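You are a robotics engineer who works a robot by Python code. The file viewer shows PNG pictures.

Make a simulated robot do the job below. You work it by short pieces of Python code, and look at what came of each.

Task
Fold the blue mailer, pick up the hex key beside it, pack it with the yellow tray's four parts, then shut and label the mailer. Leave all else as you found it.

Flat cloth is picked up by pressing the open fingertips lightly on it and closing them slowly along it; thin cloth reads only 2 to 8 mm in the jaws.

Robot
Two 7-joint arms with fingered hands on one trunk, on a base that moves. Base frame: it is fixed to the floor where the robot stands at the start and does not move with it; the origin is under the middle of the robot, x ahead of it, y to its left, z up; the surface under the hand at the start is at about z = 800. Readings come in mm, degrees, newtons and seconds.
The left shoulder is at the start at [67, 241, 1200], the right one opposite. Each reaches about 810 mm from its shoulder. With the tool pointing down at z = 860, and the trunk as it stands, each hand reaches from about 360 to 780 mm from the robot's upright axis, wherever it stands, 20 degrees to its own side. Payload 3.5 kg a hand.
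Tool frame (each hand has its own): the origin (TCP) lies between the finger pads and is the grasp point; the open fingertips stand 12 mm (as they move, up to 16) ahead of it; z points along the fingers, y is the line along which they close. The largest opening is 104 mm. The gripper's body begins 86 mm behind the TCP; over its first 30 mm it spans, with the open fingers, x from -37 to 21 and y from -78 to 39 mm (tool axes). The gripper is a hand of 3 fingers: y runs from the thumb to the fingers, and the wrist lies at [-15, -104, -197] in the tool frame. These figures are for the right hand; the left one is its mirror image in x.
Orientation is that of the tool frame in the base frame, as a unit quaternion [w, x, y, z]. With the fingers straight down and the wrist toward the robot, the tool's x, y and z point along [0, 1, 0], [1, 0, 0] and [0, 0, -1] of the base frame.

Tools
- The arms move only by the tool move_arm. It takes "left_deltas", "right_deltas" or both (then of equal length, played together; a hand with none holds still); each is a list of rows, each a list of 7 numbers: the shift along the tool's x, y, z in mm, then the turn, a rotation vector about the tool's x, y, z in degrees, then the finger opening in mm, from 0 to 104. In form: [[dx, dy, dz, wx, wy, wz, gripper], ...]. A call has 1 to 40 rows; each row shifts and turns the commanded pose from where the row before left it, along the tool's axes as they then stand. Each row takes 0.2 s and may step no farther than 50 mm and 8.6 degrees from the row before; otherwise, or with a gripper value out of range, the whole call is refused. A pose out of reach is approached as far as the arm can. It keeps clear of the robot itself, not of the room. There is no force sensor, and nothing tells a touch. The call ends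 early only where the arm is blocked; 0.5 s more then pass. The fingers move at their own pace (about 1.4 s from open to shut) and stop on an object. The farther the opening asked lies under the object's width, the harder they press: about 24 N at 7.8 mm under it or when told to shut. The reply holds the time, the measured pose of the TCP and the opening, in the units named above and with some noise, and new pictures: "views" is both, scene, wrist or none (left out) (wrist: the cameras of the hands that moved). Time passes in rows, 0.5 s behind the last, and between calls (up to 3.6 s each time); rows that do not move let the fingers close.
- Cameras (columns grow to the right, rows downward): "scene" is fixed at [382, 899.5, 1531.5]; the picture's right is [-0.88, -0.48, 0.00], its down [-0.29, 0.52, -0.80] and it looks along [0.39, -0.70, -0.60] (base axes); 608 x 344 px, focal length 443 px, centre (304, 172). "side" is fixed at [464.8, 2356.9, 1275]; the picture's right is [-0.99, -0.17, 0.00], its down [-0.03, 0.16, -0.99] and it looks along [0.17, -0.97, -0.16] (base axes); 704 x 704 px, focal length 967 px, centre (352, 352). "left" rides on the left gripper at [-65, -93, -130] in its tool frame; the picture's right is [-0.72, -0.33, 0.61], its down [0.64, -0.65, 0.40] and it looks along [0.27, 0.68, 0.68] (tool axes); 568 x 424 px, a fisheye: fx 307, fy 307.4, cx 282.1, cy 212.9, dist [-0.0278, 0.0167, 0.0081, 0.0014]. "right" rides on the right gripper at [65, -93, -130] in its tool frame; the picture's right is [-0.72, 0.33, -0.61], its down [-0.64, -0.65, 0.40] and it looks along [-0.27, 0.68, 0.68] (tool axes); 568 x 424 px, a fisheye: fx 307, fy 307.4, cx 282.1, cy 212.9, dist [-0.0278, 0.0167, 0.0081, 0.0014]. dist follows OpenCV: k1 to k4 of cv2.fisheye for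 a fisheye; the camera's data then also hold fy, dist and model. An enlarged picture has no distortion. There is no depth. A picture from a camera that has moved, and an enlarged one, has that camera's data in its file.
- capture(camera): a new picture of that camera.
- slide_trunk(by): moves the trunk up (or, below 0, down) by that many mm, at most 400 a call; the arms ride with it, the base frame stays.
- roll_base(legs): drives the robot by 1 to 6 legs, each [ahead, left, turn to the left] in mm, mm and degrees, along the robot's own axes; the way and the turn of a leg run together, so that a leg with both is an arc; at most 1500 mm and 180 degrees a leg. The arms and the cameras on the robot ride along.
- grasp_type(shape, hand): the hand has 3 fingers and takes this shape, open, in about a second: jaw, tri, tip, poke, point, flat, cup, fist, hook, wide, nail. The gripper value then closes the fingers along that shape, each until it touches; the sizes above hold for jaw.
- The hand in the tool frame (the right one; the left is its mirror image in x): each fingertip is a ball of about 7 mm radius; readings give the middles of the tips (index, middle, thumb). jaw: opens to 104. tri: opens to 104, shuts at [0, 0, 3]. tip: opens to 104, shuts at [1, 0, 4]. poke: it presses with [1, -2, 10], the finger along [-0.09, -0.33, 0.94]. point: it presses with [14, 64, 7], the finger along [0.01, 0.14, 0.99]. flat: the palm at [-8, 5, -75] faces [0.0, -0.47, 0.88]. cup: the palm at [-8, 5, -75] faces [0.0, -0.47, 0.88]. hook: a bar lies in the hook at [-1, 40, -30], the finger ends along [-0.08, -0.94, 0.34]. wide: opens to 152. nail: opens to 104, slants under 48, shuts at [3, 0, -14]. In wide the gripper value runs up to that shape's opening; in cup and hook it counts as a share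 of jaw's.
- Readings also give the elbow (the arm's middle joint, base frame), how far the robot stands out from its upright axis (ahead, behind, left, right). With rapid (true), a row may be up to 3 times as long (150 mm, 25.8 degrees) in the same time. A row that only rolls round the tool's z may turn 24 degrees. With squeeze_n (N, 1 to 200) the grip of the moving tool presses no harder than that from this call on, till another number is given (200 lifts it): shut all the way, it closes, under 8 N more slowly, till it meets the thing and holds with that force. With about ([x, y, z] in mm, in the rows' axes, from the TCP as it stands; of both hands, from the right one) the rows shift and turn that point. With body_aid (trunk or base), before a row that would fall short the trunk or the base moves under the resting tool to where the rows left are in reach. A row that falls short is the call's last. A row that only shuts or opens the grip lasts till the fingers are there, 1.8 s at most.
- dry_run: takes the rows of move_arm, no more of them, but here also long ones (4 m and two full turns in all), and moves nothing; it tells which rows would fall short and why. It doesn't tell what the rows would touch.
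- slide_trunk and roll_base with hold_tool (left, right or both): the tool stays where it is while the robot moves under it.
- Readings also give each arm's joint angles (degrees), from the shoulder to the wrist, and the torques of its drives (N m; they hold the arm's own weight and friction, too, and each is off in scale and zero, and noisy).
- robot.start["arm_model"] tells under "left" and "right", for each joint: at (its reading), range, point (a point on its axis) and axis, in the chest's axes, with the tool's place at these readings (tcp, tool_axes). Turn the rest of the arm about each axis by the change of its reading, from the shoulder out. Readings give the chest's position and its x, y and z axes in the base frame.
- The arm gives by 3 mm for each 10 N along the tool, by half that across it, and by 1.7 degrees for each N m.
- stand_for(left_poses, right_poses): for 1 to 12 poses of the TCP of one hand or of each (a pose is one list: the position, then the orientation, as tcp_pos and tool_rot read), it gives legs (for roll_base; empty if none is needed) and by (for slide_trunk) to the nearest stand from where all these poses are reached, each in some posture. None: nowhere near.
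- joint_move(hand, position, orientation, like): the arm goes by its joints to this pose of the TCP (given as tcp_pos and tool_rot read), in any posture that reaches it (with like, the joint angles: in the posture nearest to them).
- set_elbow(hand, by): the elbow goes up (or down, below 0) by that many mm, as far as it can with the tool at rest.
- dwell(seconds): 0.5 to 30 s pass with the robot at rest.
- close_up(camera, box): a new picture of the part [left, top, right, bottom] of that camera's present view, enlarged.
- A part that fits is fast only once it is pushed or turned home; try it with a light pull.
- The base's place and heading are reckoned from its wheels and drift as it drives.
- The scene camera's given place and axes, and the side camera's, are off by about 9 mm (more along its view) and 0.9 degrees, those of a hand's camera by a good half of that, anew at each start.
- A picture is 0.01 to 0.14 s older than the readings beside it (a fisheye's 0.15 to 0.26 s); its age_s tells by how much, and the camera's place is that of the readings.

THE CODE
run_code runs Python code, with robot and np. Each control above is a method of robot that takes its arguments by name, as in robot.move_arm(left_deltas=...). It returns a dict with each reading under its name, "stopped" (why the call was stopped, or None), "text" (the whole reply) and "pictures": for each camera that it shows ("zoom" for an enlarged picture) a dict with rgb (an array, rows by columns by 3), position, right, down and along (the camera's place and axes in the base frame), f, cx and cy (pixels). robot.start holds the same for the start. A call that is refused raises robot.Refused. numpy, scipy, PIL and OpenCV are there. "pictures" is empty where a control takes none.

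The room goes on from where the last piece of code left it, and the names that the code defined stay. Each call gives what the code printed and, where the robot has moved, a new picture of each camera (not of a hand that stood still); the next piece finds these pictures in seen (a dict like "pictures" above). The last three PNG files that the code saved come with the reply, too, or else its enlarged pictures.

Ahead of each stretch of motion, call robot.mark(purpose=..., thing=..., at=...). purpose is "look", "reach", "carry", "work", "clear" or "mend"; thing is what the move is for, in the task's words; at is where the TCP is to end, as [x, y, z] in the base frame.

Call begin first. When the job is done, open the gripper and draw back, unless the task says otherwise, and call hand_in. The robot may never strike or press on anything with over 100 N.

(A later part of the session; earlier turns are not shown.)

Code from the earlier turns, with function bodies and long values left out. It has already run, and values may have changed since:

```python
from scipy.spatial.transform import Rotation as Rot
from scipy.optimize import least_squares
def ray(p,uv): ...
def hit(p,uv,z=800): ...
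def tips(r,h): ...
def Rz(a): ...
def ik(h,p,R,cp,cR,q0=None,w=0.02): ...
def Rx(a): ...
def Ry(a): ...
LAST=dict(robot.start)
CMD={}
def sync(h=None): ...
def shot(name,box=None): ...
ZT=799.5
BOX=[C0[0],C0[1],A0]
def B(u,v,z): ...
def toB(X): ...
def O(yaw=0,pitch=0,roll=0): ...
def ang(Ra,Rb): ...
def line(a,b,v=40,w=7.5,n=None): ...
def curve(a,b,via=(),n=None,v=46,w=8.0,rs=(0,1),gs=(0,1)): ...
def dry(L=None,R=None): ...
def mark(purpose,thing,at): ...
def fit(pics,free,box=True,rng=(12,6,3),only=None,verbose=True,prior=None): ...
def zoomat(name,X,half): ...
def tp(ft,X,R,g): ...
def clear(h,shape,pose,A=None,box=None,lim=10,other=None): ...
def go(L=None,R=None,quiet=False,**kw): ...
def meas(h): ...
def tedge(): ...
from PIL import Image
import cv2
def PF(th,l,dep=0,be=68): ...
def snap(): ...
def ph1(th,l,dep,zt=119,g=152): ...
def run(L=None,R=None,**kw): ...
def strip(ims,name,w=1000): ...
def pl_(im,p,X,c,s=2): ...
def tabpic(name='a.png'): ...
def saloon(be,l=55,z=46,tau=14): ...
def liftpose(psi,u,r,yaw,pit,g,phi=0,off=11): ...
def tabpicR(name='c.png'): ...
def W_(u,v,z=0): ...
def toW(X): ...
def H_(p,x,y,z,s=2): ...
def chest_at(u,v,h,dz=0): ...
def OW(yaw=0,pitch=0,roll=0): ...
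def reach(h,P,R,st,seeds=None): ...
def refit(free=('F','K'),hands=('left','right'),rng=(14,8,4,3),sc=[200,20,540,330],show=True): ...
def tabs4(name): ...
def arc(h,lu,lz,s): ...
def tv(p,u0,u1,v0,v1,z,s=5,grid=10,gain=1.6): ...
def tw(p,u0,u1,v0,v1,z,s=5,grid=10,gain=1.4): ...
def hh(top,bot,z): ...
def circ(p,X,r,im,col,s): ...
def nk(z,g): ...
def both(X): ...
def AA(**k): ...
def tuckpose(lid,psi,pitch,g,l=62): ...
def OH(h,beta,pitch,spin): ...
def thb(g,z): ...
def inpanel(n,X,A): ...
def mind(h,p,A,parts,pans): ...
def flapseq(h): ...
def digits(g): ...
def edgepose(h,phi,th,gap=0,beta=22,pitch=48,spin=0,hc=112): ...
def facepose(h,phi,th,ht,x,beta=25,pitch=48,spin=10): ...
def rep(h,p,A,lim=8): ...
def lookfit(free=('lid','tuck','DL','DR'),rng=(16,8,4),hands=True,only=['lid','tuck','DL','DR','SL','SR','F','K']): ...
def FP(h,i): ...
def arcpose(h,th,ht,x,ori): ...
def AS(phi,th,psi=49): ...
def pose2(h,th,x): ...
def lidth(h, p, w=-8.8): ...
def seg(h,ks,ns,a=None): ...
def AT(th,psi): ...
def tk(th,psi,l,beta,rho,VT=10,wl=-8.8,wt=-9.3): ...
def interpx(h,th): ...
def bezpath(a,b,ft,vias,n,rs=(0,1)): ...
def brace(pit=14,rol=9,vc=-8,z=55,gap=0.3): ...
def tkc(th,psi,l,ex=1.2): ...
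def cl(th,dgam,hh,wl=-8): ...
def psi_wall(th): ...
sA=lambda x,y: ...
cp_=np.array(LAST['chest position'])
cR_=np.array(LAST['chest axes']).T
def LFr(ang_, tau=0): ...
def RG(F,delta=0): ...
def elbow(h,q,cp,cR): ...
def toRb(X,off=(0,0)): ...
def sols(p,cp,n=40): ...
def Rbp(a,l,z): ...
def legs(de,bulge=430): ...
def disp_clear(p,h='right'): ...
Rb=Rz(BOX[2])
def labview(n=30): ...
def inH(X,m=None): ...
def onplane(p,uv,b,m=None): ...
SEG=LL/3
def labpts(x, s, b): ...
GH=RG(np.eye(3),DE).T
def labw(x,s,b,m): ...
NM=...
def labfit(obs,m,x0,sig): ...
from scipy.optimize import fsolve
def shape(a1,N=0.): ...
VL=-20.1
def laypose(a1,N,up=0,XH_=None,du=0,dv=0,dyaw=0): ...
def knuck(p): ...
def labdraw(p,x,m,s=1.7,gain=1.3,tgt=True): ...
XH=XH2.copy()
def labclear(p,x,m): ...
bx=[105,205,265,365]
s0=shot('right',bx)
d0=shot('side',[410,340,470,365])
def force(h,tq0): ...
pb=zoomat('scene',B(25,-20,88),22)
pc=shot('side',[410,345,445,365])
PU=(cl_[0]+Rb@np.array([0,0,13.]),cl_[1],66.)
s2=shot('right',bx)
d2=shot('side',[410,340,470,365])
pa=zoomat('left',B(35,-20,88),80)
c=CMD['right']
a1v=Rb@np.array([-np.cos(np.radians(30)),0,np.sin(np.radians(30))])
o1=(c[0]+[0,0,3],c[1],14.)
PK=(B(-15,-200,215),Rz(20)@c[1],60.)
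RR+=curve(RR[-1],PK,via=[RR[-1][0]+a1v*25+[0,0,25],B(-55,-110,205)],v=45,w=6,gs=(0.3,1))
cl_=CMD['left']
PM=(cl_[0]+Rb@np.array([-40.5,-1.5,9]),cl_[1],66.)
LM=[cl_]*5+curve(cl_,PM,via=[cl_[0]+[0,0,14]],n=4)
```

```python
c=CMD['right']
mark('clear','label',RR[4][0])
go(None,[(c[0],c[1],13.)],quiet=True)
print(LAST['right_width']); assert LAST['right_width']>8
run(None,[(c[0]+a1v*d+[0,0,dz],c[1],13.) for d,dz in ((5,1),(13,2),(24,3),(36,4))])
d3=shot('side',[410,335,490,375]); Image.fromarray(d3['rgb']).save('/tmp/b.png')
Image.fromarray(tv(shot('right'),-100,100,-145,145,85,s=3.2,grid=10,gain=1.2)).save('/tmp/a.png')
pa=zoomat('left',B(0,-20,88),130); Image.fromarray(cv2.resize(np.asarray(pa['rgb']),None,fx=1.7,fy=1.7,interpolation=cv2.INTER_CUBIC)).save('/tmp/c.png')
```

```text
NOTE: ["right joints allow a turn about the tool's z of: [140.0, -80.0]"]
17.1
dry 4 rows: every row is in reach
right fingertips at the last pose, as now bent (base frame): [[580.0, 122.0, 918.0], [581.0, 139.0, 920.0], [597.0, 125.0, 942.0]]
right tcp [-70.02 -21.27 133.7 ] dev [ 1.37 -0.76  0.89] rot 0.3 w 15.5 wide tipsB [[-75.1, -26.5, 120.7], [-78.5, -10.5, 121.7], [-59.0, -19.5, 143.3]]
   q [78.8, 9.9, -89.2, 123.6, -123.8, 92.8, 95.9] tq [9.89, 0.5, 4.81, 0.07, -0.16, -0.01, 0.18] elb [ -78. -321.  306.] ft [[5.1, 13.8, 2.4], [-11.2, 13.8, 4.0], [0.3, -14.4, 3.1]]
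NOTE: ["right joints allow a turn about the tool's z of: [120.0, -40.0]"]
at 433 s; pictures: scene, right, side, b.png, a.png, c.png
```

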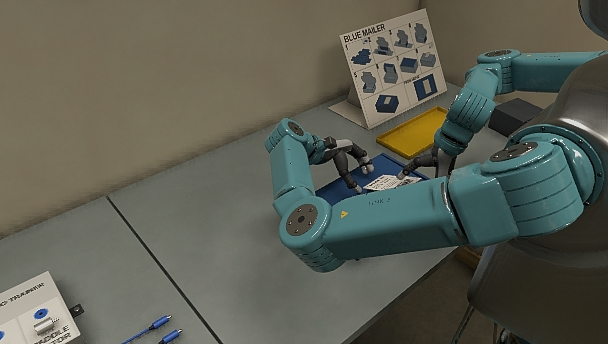

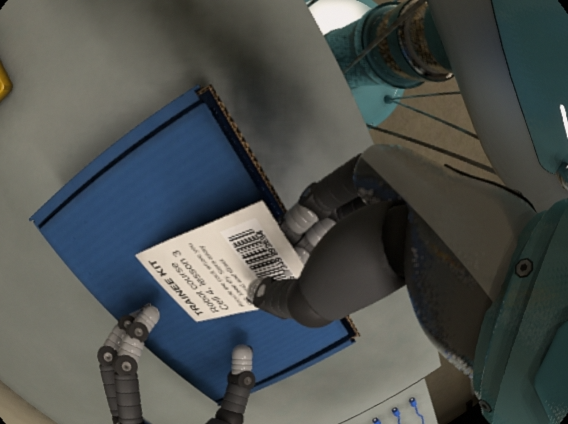

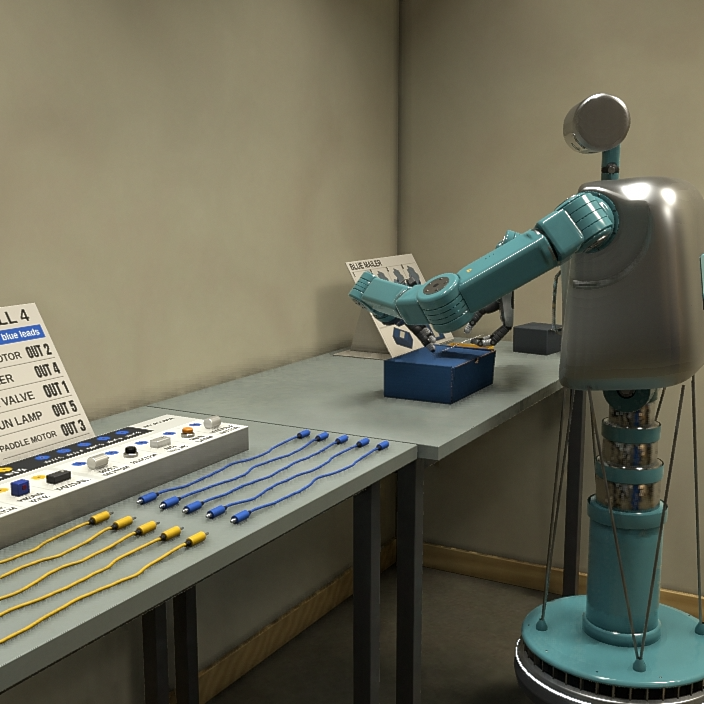

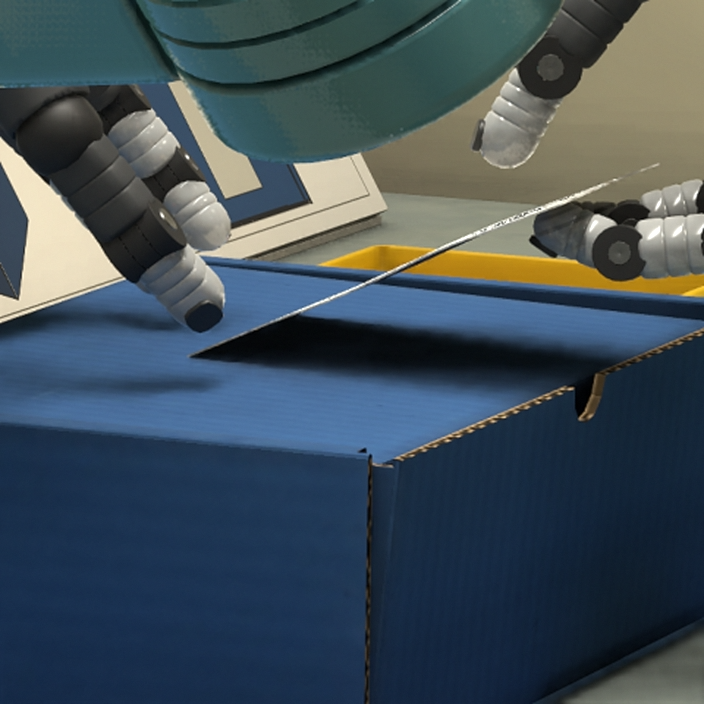

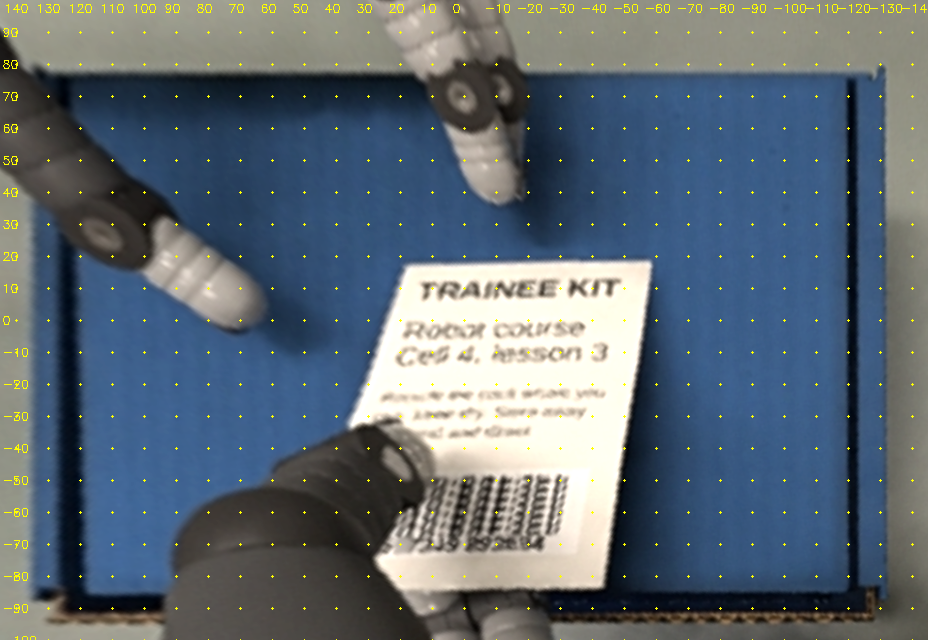

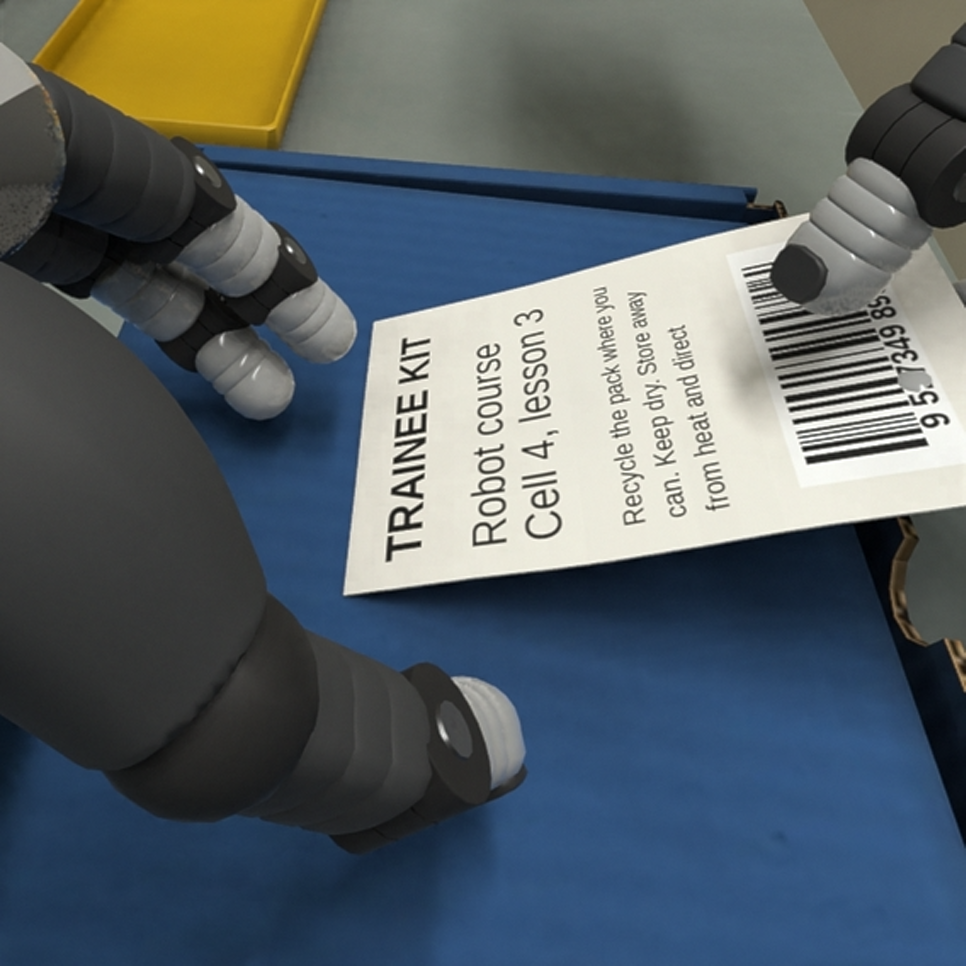

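```python
d4=shot('side',[410,340,470,365]); Image.fromarray(np.vstack([d2['rgb'][250:650],d4['rgb'][250:650]])).save('/tmp/a.png')
Xf=tips(LAST,'right')[1]
pb=zoomat('side',Xf,14); pc=zoomat('left',Xf,45)
Image.fromarray(np.clip(np.asarray(pb['rgb'])*1.5,0,255).astype(np.uint8)).save('/tmp/b.png'); Image.fromarray(cv2.resize(np.asarray(pc['rgb']),None,fx=1.5,fy=1.5,interpolation=cv2.INTER_CUBIC)).save('/tmp/c.png')
A2,b2=fit([shot('scene',[280,120,460,280]),shot('side',[370,310,510,420]),shot('left')],['F'],rng=(10,5,3))
```

```text
fit n 624 med res 1.38 box [654.13 115.84 -18.39] d [-2.52 -9.85] 0.16 {'F': np.float64(85.4)}
at 433 s; pictures: a.png, b.png, c.png
```

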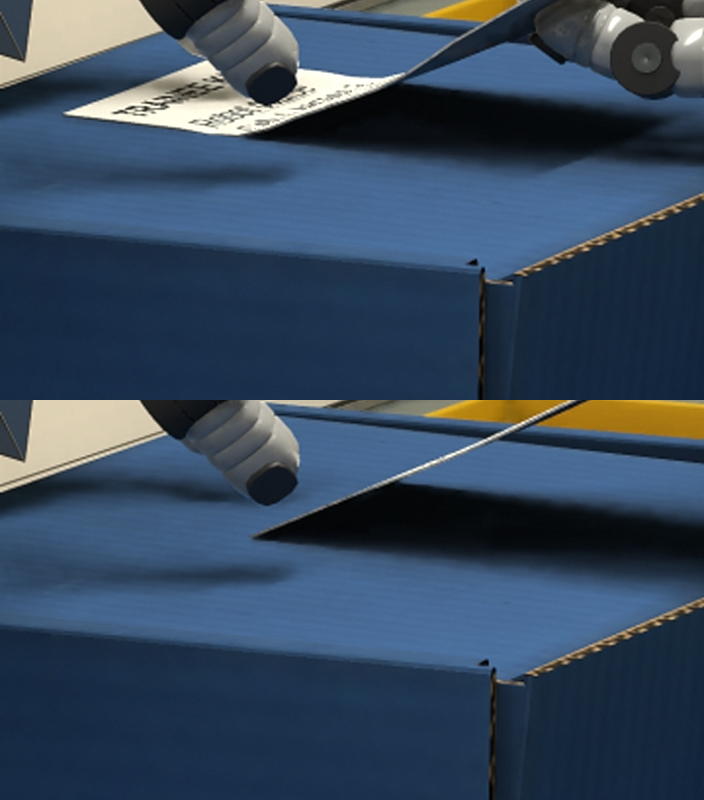

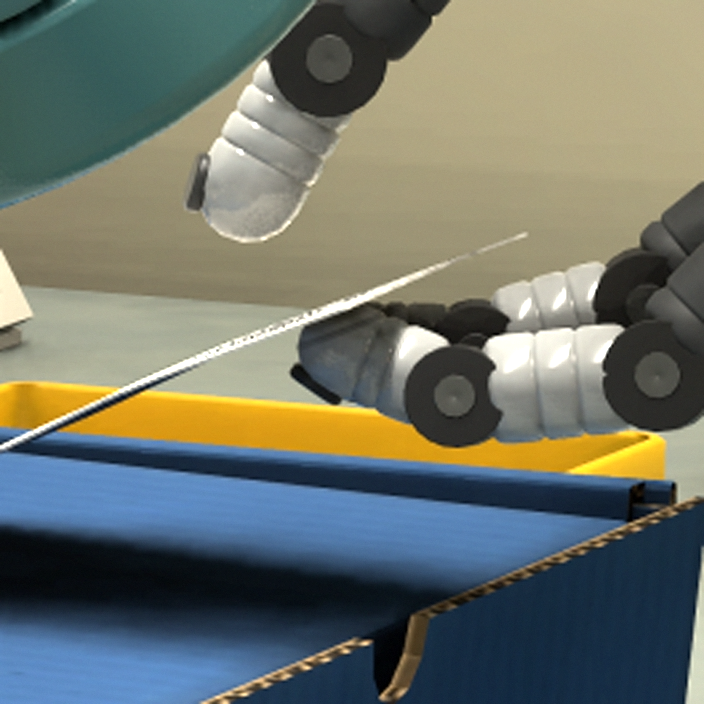

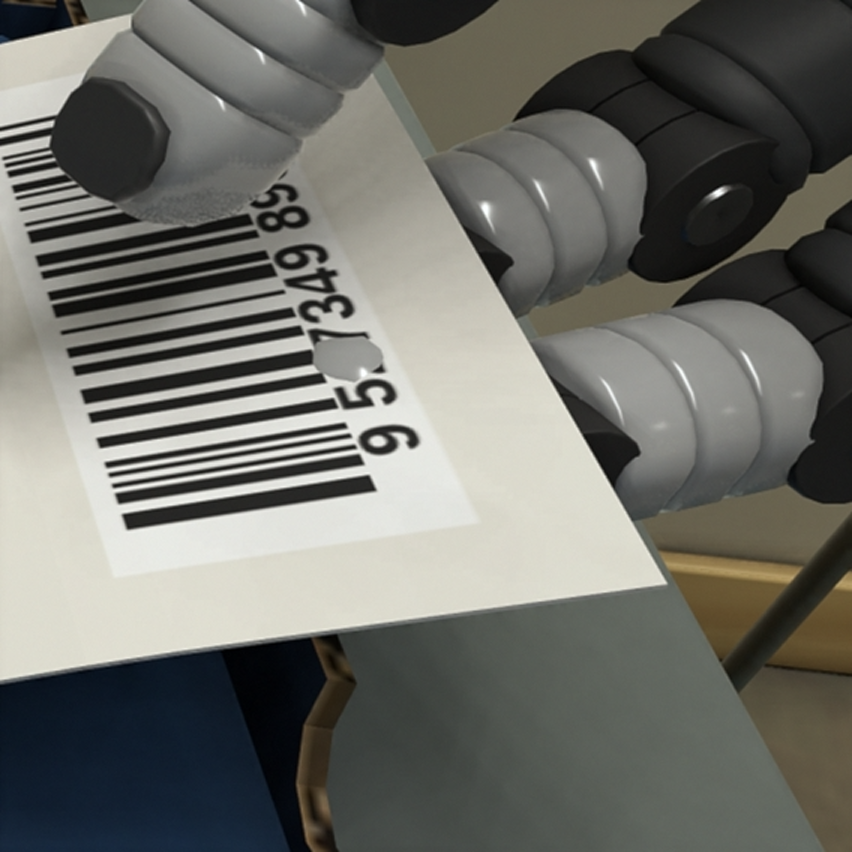

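```python
BOX[0],BOX[1]=(np.array(BOX[:2])+(Rb@np.array([-2.3,0,0]))[:2])
mR=meas('right'); Xc=B(-30,-20,108)
pr8=zoomat('right',Xc,140); ps8=zoomat('scene',Xc,45); pd8=shot('side',[420,335,480,365])
for p,n in ((pr8,'a'),(ps8,'b'),(pd8,'c')): Image.fromarray(labdraw(p,None,mR,gain=1.15)).save('/tmp/%s.png'%n)
```

```text
at 433 s; pictures: a.png, b.png, c.png
```

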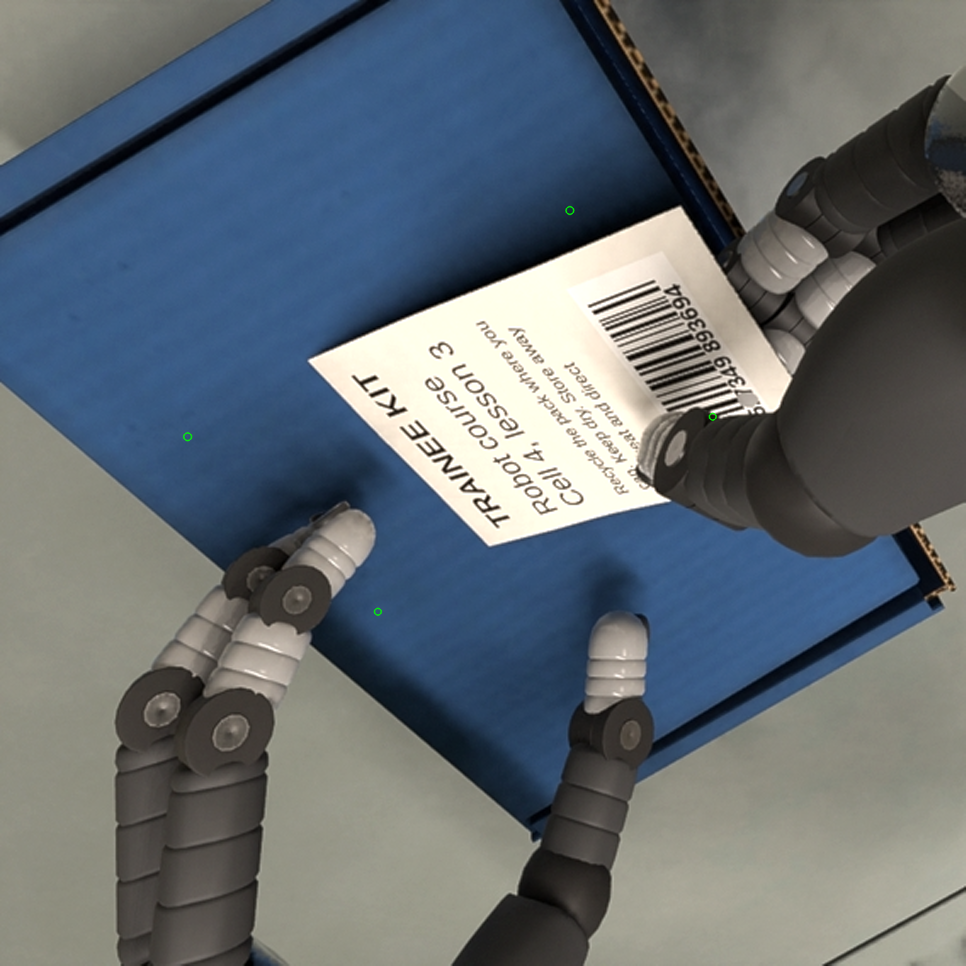

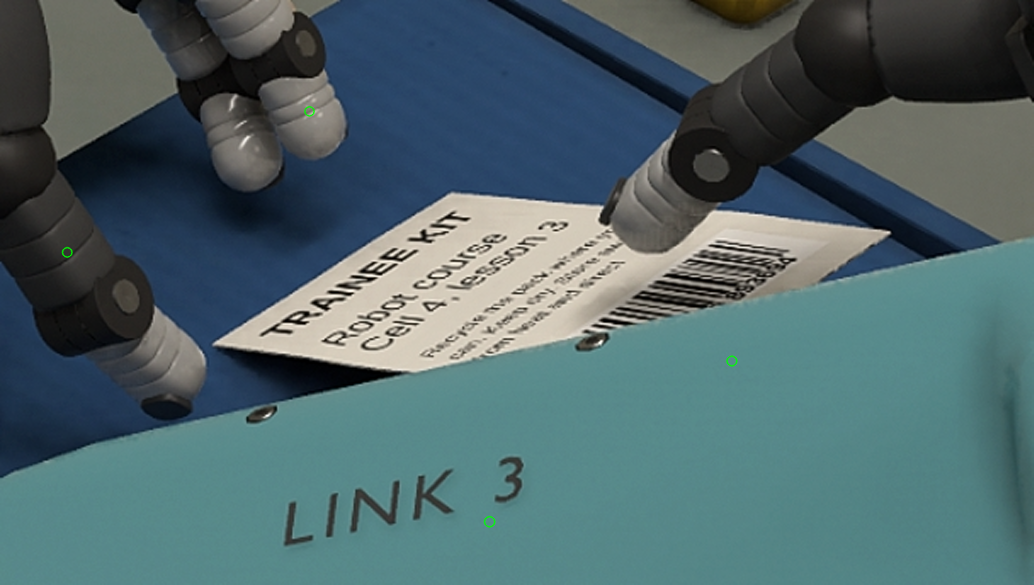

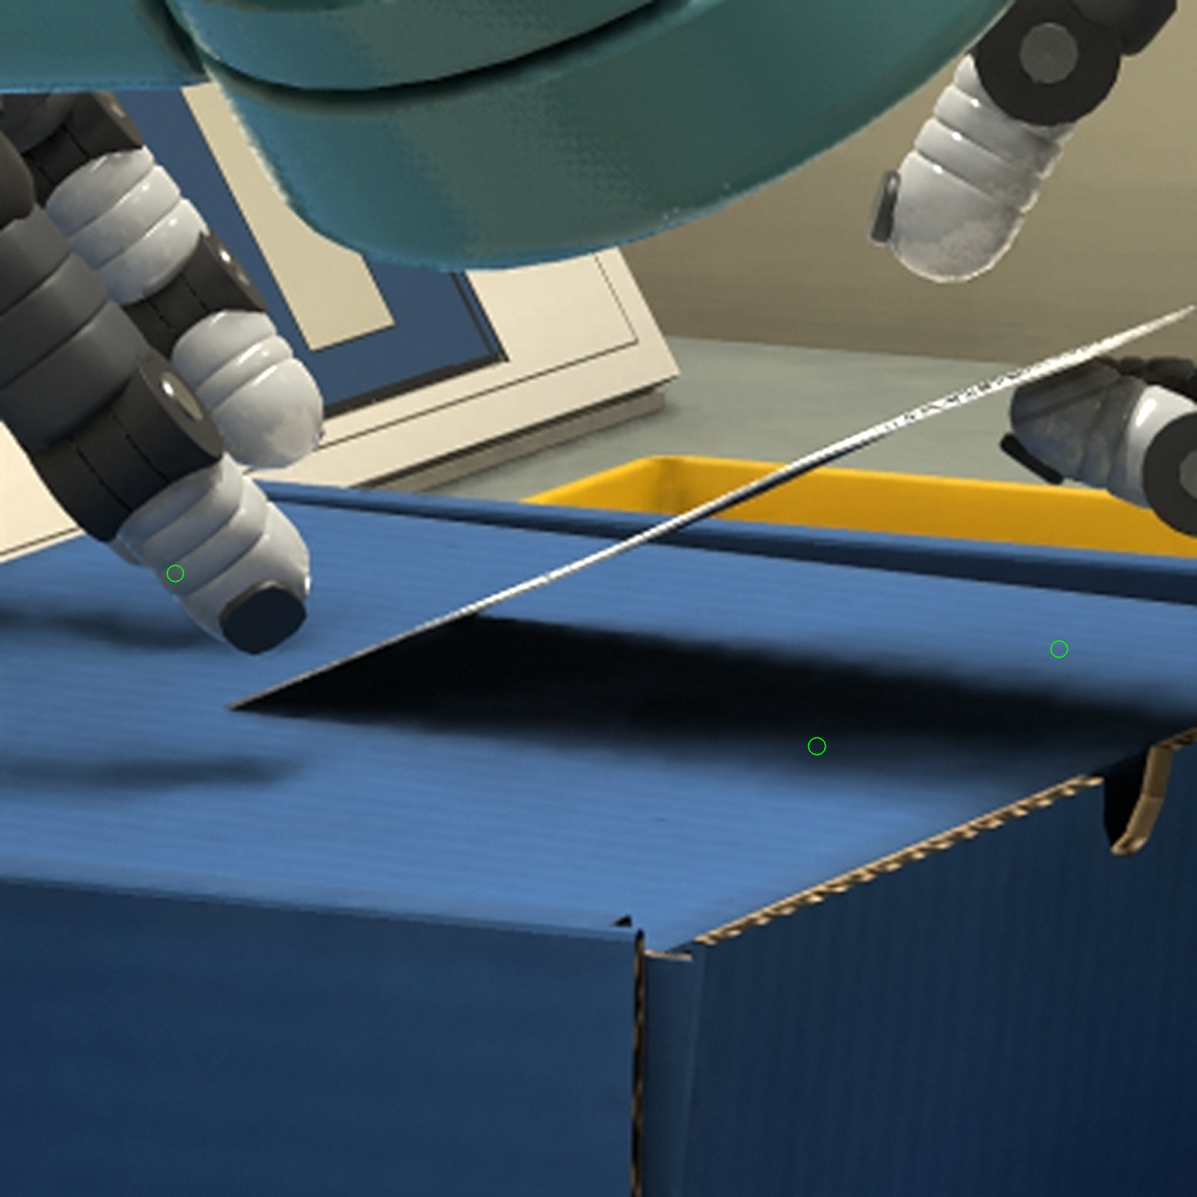

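```python
obs=[(pr8,{'fR':(309,359),'fL':(490,545),'nR':(681,206)}),(ps8,{'fR':(452,192),'fL':(214,344),'nR':(891,232)}),(pa,{'fR':(375,322),'fL':(344,595)}),(pc,{'nL':(755,661)})]
def labfit2(obs,m,x0,sig,h0):
    def f(y):
        r=[]
        for j,(p,d) in enumerate(obs):
            o=np.array(p['position'])+y[8+3*j:11+3*j]
            for k,uv in d.items(): r+=list(np.cross(ray(p,sA(*uv)),labw(y[:8],*NM[k],m)-o))
            r+=list(y[8+3*j:11+3*j]/sig[j]*0.7)
        r+=[(y[6]-h0[0])*0.5,(y[7]-h0[1])*0.5]
        return r
    s=least_squares(f,np.r_[x0,np.zeros(3*len(obs))]); print('lab',s.x[:8].round(1),'off',s.x[8:].round(1),'res',np.abs(s.fun).max().round(2)); return s.x[:8]
XH3=labfit2(obs,mR,XH,[2,4,2,2],(2,-1))
for k in NM: print(k,toB(labw(XH3,*NM[k],mR)).round(1))
print('back-left corner',toB(hit(pr8,sA(535,840),ZT+84.5)).round(1))
# knuckles from the side picture
for nm,uv,v in (('DIP',(455,397),-10),('PIP',(657,375),-16),('nail',(315,385),-9)):
    o=np.array(pb['position']); d=ray(pb,uv); t=(v-toB(o)[1])/((d@Rb)[1]); X=o+t*d; print(nm,toB(X).round(1),inH(X,mR).round(1))
print([inH(t,mR).round(1) for t in tips(LAST,'right')])
```

```text
lab [-12.5  -1.6 -10.2   3.9 -13.3   1.    2.   -1. ] off [ 1.  -0.5 -1.1  1.7  0.1  0.7 -0.2  0.4 -0.5 -1.3  0.1  1.4] res 0.5
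nL [-84.5  14.  133.2]
nR [-83.1 -61.  133.2]
kL [-49.7  14.6 117.9]
kR [-48.3 -60.4 117.9]
mL [-15.5  15.3 101.3]
mR [-14.1 -59.7 101.3]
fL [19.  15.9 85.4]
fR [ 20.4 -59.1  85.3]
back-left corner [ 81.4 134.8  84.5]
DIP [-93.1 -10.  116.5] [-10.   13.3 -28.1]
PIP [-121.3  -16.   121. ] [-35.2   8.1 -41.9]
nail [-72.1  -9.  116.8] [  6.5  13.5 -15.1]
[array([  3.9,  -4.1, -13.8]), array([  0.3,  11.9, -13.8]), array([ 3. ,  0.7, 14.4])]
at 433 s; pictures: none, as the robot has not moved
```

```python
XH=XH3.copy(); KN=[((-10,13,-28),8.7),((-35,8,-42),9.5),((6.5,13.5,-15),3.5),((10,-4,-15),3.5),((3.9,-4,-13.8),7),((-79,-5,-32),13)]
def laypose2(a,du=0,dv=0.3,zl=85.4,g=13.):
    a=np.radians(a); F=LFr(BOX[2],np.degrees(a[0]))
    near=B(57+du,VL+dv,zl)+Rb@np.array([-SEG*np.cos(a).sum(),0,SEG*np.sin(a).sum()])
    G=F@Rot.from_rotvec(np.radians(XH[3:6])).as_matrix().T
    return (near-G@XH[:3],G@GH.T,g)
def knuck2(p): return np.array([round(toB(p[0]+p[1]@GH@np.array(k,float))[2]-r-83.5,1) for k,r in KN])
print(shape(23.8,0.95), toB(mR[0]))
SH=[((24.5,24.5,22),-31),((26,23,17),-20),((28.5,20.5,11),-9),((32,17,5),-3),((37,12,0),-1.3),((42,6.5,-1.2),-1.3),((46,3,-1.4),-1.3)]
RL2=[laypose2(a,du) for a,du in SH]
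q=LAST['right_joint angles']
for (a,du),p in zip(SH,RL2):
    q,e=ik('right',p[0],p[1],cp_,cR_,q); print(a,toB(p[0]).round(1),knuck2(p),q.round(),round(e,1),'thumb',toB(p[0]+p[1]@np.array([0.3,-14.4,3.1])).round())
GL=17.
FG=np.array([[-6,15.5,4],[11,15.5,4],[0,-16.3,3]])
def pressR(roll=32):
    R0=O(-90,0,0); R0=Rb@Ry(roll)@Rb.T@R0
    def mk(x): return Rz(x[0])@Rb@Rx(x[1])@Rb.T@R0
    s=fsolve(lambda x: (Rb.T@mk(x)@(FG[1]-FG[2]))[[0,2]]-[0,-0.5],[0,0]); return mk(s)
RPp=pressR(); print((Rb.T@RPp).round(2),ang(RPp,CMD['left'][1]))
def prs(u,v,z): return tp((FG[1]+FG[2])/2,B(u,v,z),RPp,GL)
q=LAST['left_joint angles']
for u,v in [(38,-34),(38,-8),(3,-8),(3,-34),(-37,-34),(-37,-8)]:
    p=prs(u,v,93); q,e=ik('left',p[0],p[1],cp_,cR_,q)
    print(u,v,q.round(),round(e,1),[toB(p[0]+p[1]@f).round().tolist() for f in FG],clear('left','jaw',p,AT(90,90),lim=8,other=('right','jaw',RL2[-1])))
```

```text
[23.8  24.58 20.39] [-67.72 -21.27 133.7 ]
(24.5, 24.5, 22) [-62.3 -17.9 131.4] [22.4 26.2 27.7 26.8 28.  58.4] [  79.    9.  -89.  122. -123.   92.   96.] 0.0 thumb [-51. -16. 141.]
(26, 23, 17) [-52.4 -17.9 127.9] [19.5 24.1 24.3 23.3 24.5 57. ] [  78.   10.  -88.  119. -122.   91.   93.] 0.0 thumb [-41. -16. 137.]
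(28.5, 20.5, 11) [-42.2 -17.9 123.3] [16.  21.8 19.9 18.7 20.2 55.9] [  78.   11.  -87.  116. -119.   89.   89.] 0.0 thumb [-30. -16. 132.]
(32, 17, 5) [-36.4 -17.9 118.1] [12.6 20.  15.1 13.8 15.5 55.6] [  78.   11.  -86.  113. -115.   88.   86.] 0.0 thumb [-24. -16. 126.]
(37, 12, 0) [-34.  -17.9 113. ] [ 9.8 19.6 10.6  9.  10.9 57.1] [  77.   11.  -84.  109. -110.   88.   82.] 0.0 thumb [-21. -16. 120.]
(42, 6.5, -1.2) [-32.9 -17.9 109.8] [ 9.1 21.2  8.1  6.3  8.5 60.3] [  76.   11.  -82.  104. -105.   88.   79.] 0.0 thumb [-19. -16. 115.]
(46, 3, -1.4) [-31.6 -17.9 108.2] [ 9.6 23.4  7.2  5.2  7.5 63.5] [  76.   11.  -80.  101. -101.   88.   76.] 0.0 thumb [-18. -16. 113.]
[[ 0.79 -0.26 -0.55]
 [-0.32 -0.95 -0.02]
 [-0.52  0.19 -0.83]] 42.55246709101953
38 -34 [  78.   -6.  -61.   13.  105. -105.  -79.] 1.2 [[25.0, -45.0, 102.0], [38.0, -51.0, 93.0], [38.0, -17.0, 93.0]] {'mid:lid': -0.8, 'thb:lid': -1.1}
38 -8 [  75.   -0.  -61.   22.  106. -106.  -76.] 0.0 [[25.0, -19.0, 102.0], [38.0, -25.0, 93.0], [38.0, 9.0, 93.0]] {'mid:lid': -0.8, 'thb:lid': -1.1}
3 -8 [  67.   12.  -59.   52.  108. -101.  -61.] 0.0 [[-10.0, -19.0, 102.0], [3.0, -25.0, 93.0], [3.0, 9.0, 93.0]] {'mid:lid': -0.8, 'mid:o_thb': 15.4, 'idx:o_idx': 16.3, 'idx:o_thb': -2.0, 'thb:lid': -1.1}
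3 -34 [ 68.   8. -60.  49. 107. -99. -60.] 0.0 [[-10.0, -45.0, 102.0], [3.0, -51.0, 93.0], [3.0, -17.0, 93.0]] {'mid:lid': -0.8, 'idx:o_thb': 17.2, 'thb:lid': -1.1, 'thb:o_thb': 12.8}
-37 -34 [ 62.  15. -60.  67. 108. -95. -51.] 0.0 [[-50.0, -45.0, 102.0], [-37.0, -51.0, 93.0], [-37.0, -17.0, 93.0]] {'palm:o_thb': -6.7, 'mid:lid': -0.8, 'mid:o_idx': 13.9, 'idx:o_idx': 3.4, 'idx:o_thb': 3.9, 'thb:lid': -1.1, 'thb:o_mid': -2.9, 'thb:o_idx': -7.2, 'thb:o_thb': 3.3}
-37 -8 [ 61.  18. -59.  69. 109. -96. -52.] 0.0 [[-50.0, -19.0, 102.0], [-37.0, -25.0, 93.0], [-37.0, 9.0, 93.0]] {'palm:o_thb': -17.3, 'mid:lid': -0.8, 'mid:o_mid': 6.3, 'mid:o_idx': -8.7, 'mid:o_thb': -0.5, 'idx:o_mid': -2.8, 'idx:o_idx': -6.8, 'idx:o_thb': -16.0, 'thb:lid': -1.1, 'thb:o_mid': 3.6, 'thb:o_idx': 17.6}
at 433 s; pictures: none, as the robot has not moved
```

```python
sync('right'); sync('left'); FT=np.array([[-6.3,39.9,3.9],[12.3,40.6,3.9],[-0.4,-41,2.4]]); RP2=meas('left')[1]
def dab(u,v,z): return tp(FT[1],B(u,v,z),RP2,66.)
VC=VL; VR_=VL-25; VLf=VL+25
LL2=[dab(43,-21,108),dab(43,-24,112),dab(42,-30,112),dab(41,-37,111),dab(40,-42,109),dab(39.5,VR_,106),dab(39.5,VR_,103)]
for i,(l,p,(a,du)) in enumerate(zip(LL2,RL2,SH)):
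    x=XH.copy(); x[6:8]=np.diff(a); print(i,labclear(l,x,p),clear('left','jaw',l,AT(90,90),lim=6,other=('right','jaw',p)))
for v in (VR_,VC,VLf): print(v,labclear(dab(39.5,v,92),x,p),clear('left','jaw',dab(39.5,v,92),AT(90,90),lim=6,other=('right','jaw',p)))
mark('mend','label',RL2[-1][0])
run(LL2,RL2)
mR=meas('right')
Image.fromarray(tv(shot('right'),-100,100,-145,145,85,s=3.2,grid=10,gain=1.2)).save('/tmp/a.png')
Image.fromarray(shot('side',[410,335,480,370])['rgb']).save('/tmp/b.png')
pa=zoomat('left',B(10,-20,88),130); Image.fromarray(labdraw(pa,None,mR,gain=1.)).save('/tmp/c.png')
```

```text
0 {'mid': 21.2, 'idx': 27.3, 'thb': 27.5} {}
1 {'mid': 20.6, 'idx': 28.6, 'thb': 26.6} {}
2 {'mid': 18.5, 'idx': 28.0, 'thb': 22.1} {}
3 {'mid': 18.1, 'idx': 28.8, 'thb': 19.3} {}
4 {'mid': 17.4, 'idx': 29.2, 'thb': 19.7} {}
5 {'mid': 14.8, 'idx': 26.8, 'thb': 19.0} {}
6 {'mid': 11.8, 'idx': 23.9, 'thb': 17.6} {}
-45.1 {'mid': 0.8, 'idx': 13.0, 'thb': 7.2} {'mid:lid': -0.7, 'thb:lid': 4.9}
-20.1 {'mid': 0.9, 'idx': 12.9, 'thb': 26.4} {'mid:lid': -0.7, 'thb:lid': 4.9}
4.899999999999999 {'mid': 0.9, 'idx': 12.9, 'thb': 50.2} {'mid:lid': -0.7, 'thb:lid': 4.9}
dry 7 rows: every row is in reach
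left fingertips at the last pose, as now bent (base frame): [[665.0, 69.0, 915.0], [678.0, 69.0, 904.0], [659.0, 150.0, 910.0]]
right fingertips at the last pose, as now bent (base frame): [[611.0, 116.0, 897.0], [614.0, 132.0, 900.0], [635.0, 115.0, 912.0]]
left tcp [ 14.79 -11.61 114.2 ] dev [-0.85 -0.32  1.09] rot 0.0 w 65.2 jaw tipsB [[25.8, -50.6, 116.5], [37.3, -46.3, 104.4], [-4.9, 24.3, 111.7]]
   q [60.4, 28.5, -58.4, 77.9, 107.7, -72.9, -18.0] tq [16.7, 1.09, 3.4, 2.85, 0.73, 0.38, 0.08] elb [-140.  305.  248.] ft [[-6.3, 39.9, 3.9], [10.9, 40.8, 4.7], [-0.4, -41.0, 2.4]]
right tcp [-32.6  -19.07 107.2 ] dev [-1.04 -1.22 -0.97] rot 0.4 w 14.2 wide tipsB [[-42.4, -24.1, 97.1], [-43.6, -7.2, 98.9], [-18.7, -17.6, 111.8]]
   q [76.9, 10.9, -81.4, 100.8, -100.6, 87.4, 76.1] tq [12.07, -1.1, 5.6, 0.76, 0.39, -0.23, 0.14] elb [ -78. -328.  301.] ft [[5.1, 13.8, 2.4], [-11.7, 12.9, 5.1], [0.3, -14.4, 3.1]]
NOTE: ["left joints allow a turn about the tool's z of: [50.0, -160.0]", "right joints allow a turn about the tool's z of: [120.0, -120.0]"]
at 435 s; pictures: scene, right, left, side, a.png, b.png, c.png
```

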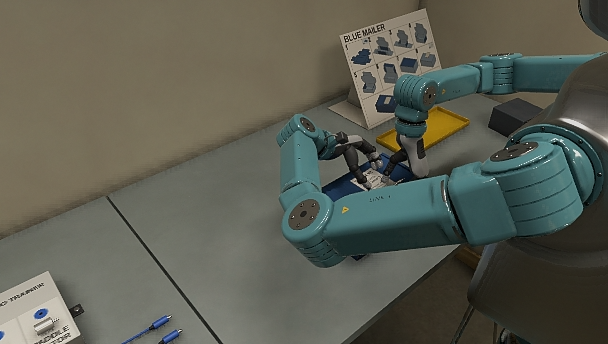

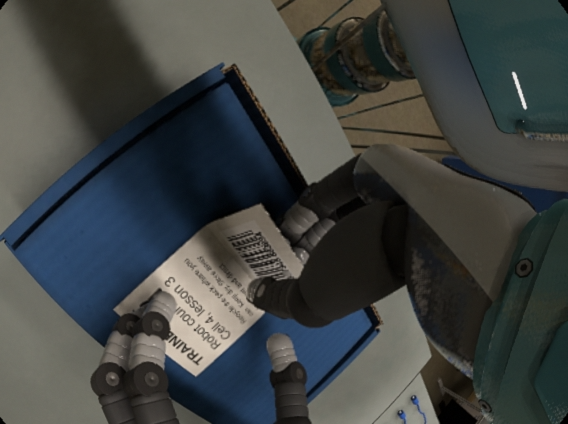

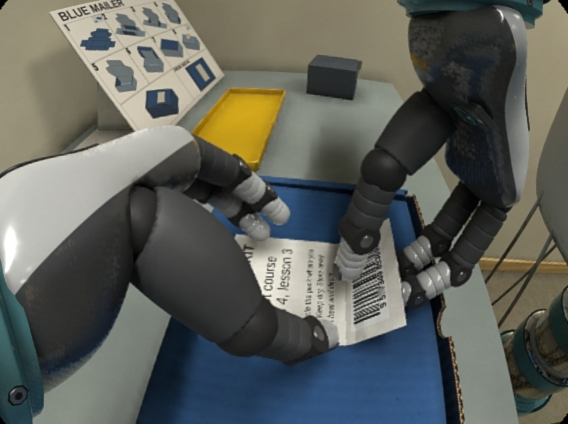

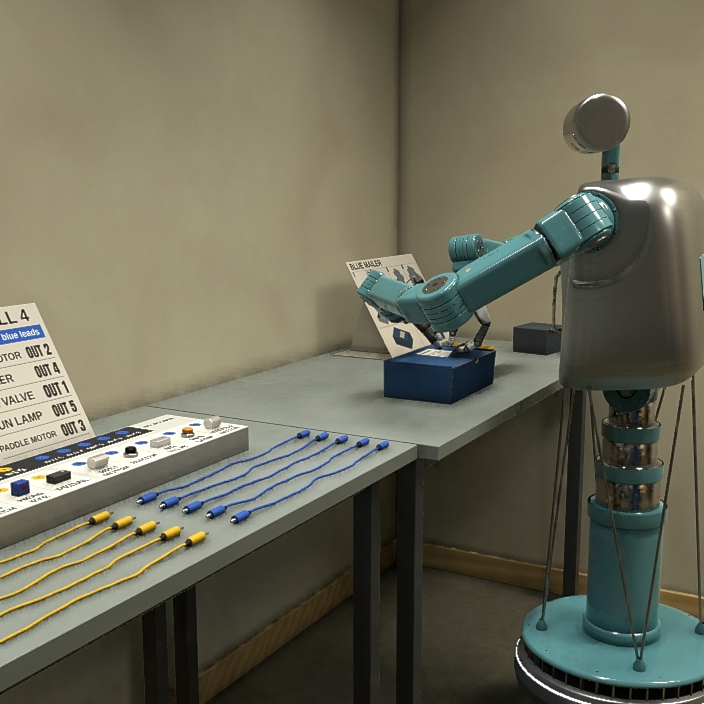

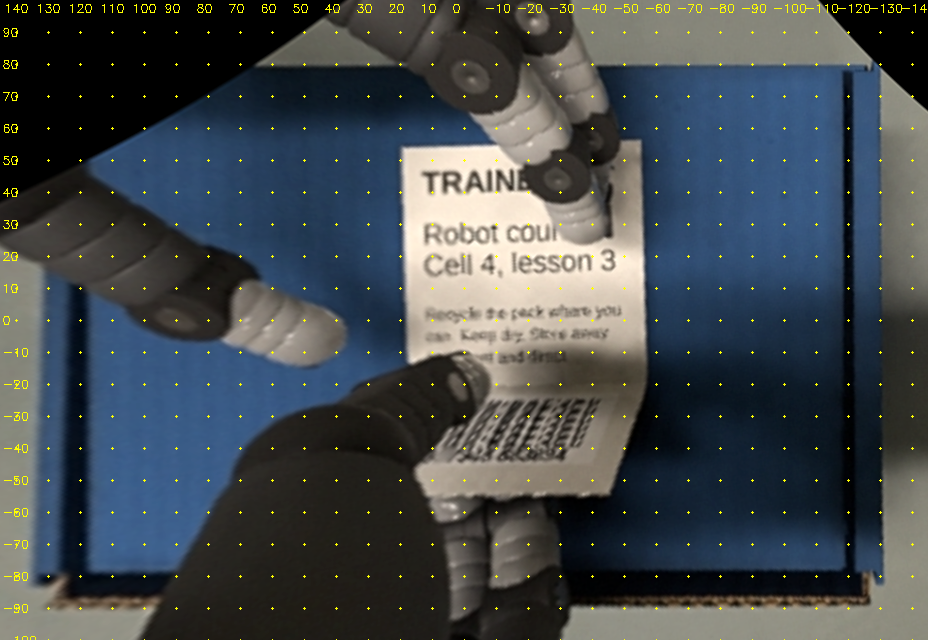

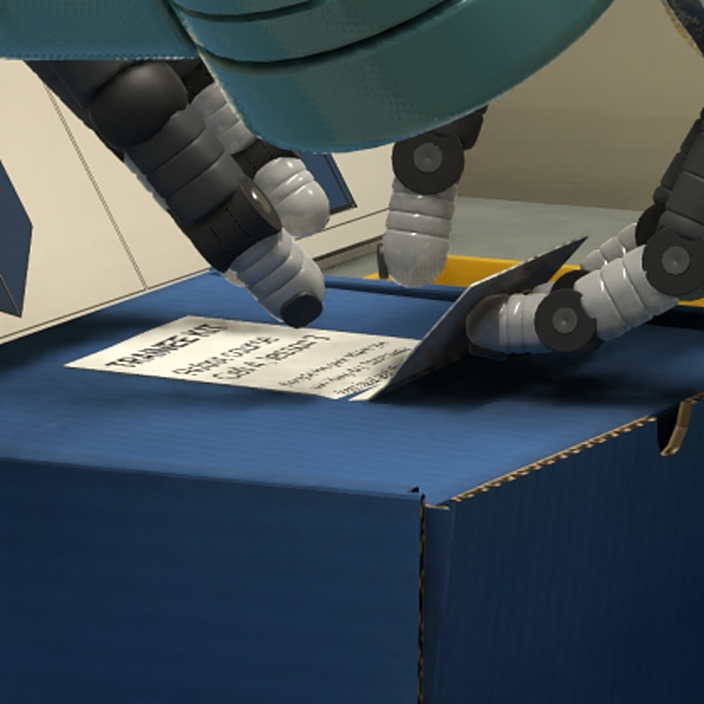

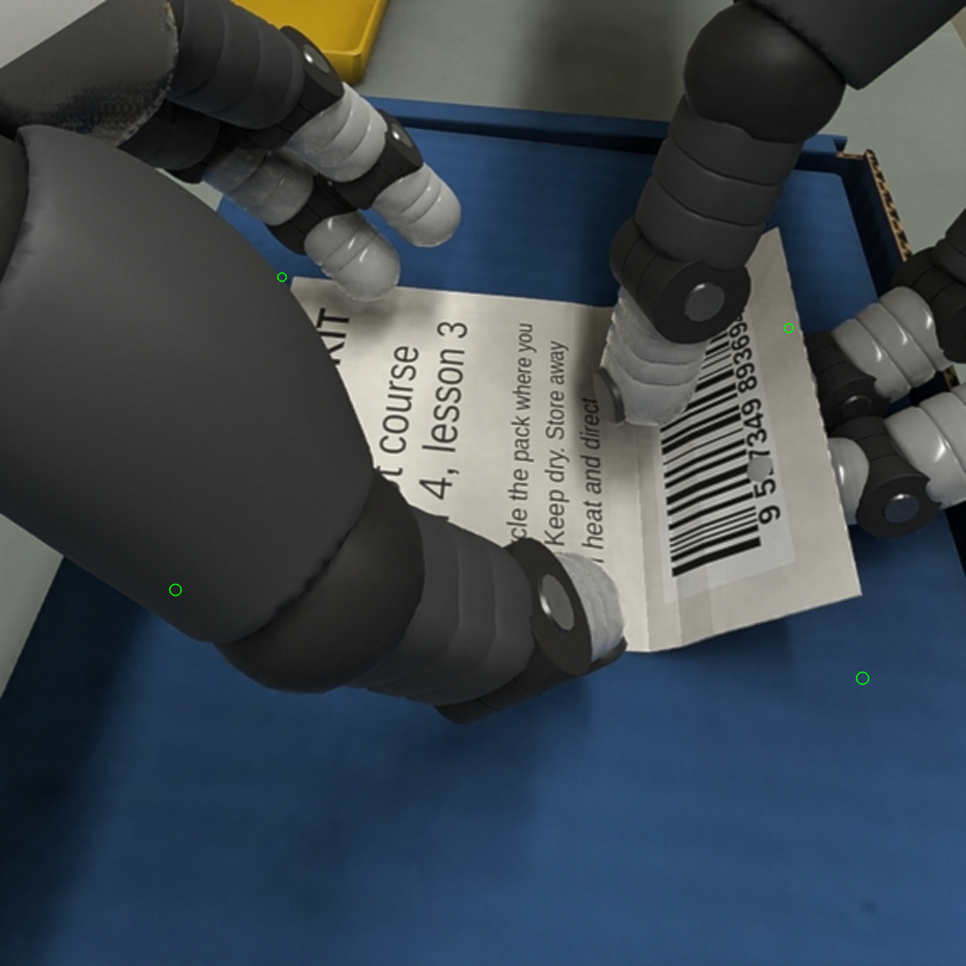

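```python
def dabs(pts,a,lift=102,end_up=False):
    out=[]; first=True
    for u,v,z in pts:
        if first: out+=[dab(u,v,96)]; first=False
        else: out+=[dab(pu*0.85+u*0.15,pv*0.85+v*0.15,lift-1),dab(pu*0.15+u*0.85,pv*0.15+v*0.85,lift),dab(u,v,96)]
        out+=[dab(u,v,z)]*3; pu,pv=u,v
    return out
LD=dabs([(38,-45,87.5),(38,5,87.5),(36,-20,86.5)],CMD['left'])
tq0=np.array(LAST['left_joint torques']); tqR0=np.array(LAST['right_joint torques'])
mark('work','label',LD[-1][0])
run(LD)
print('force',force('left',tq0).round(1))
Image.fromarray(tv(shot('right'),-100,100,-145,145,85,s=3.2,grid=10,gain=1.2)).save('/tmp/a.png')
Image.fromarray(shot('side',[410,335,480,370])['rgb']).save('/tmp/b.png')
pa=zoomat('left',B(10,-20,88),130); Image.fromarray(labdraw(pa,None,mR,gain=1.)).save('/tmp/c.png')
```

```text
dry 16 rows: every row is in reach
left fingertips at the last pose, as now bent (base frame): [[670.0, 94.0, 899.0], [682.0, 94.0, 887.0], [664.0, 175.0, 893.0]]
left tcp [ 10.44  14.25 101.4 ] dev [-1.71  0.44  4.79] rot 0.8 w 64.8 jaw tipsB [[21.4, -24.7, 104.2], [33.6, -20.4, 94.6], [-9.2, 50.2, 98.3]]
   q [57.4, 31.1, -55.9, 78.0, 108.0, -74.4, -21.6] tq [12.59, 2.62, 1.89, 1.71, -0.73, -0.04, -0.06] elb [-153.  318.  239.] ft [[-6.3, 39.9, 3.9], [9.8, 41.0, 2.5], [-0.4, -41.0, 2.4]]
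NOTE: ["left joints allow a turn about the tool's z of: [50.0, -170.0]"]
force [-1.3  1.6 -7.5]
at 439 s; pictures: scene, left, side, a.png, b.png, c.png
```

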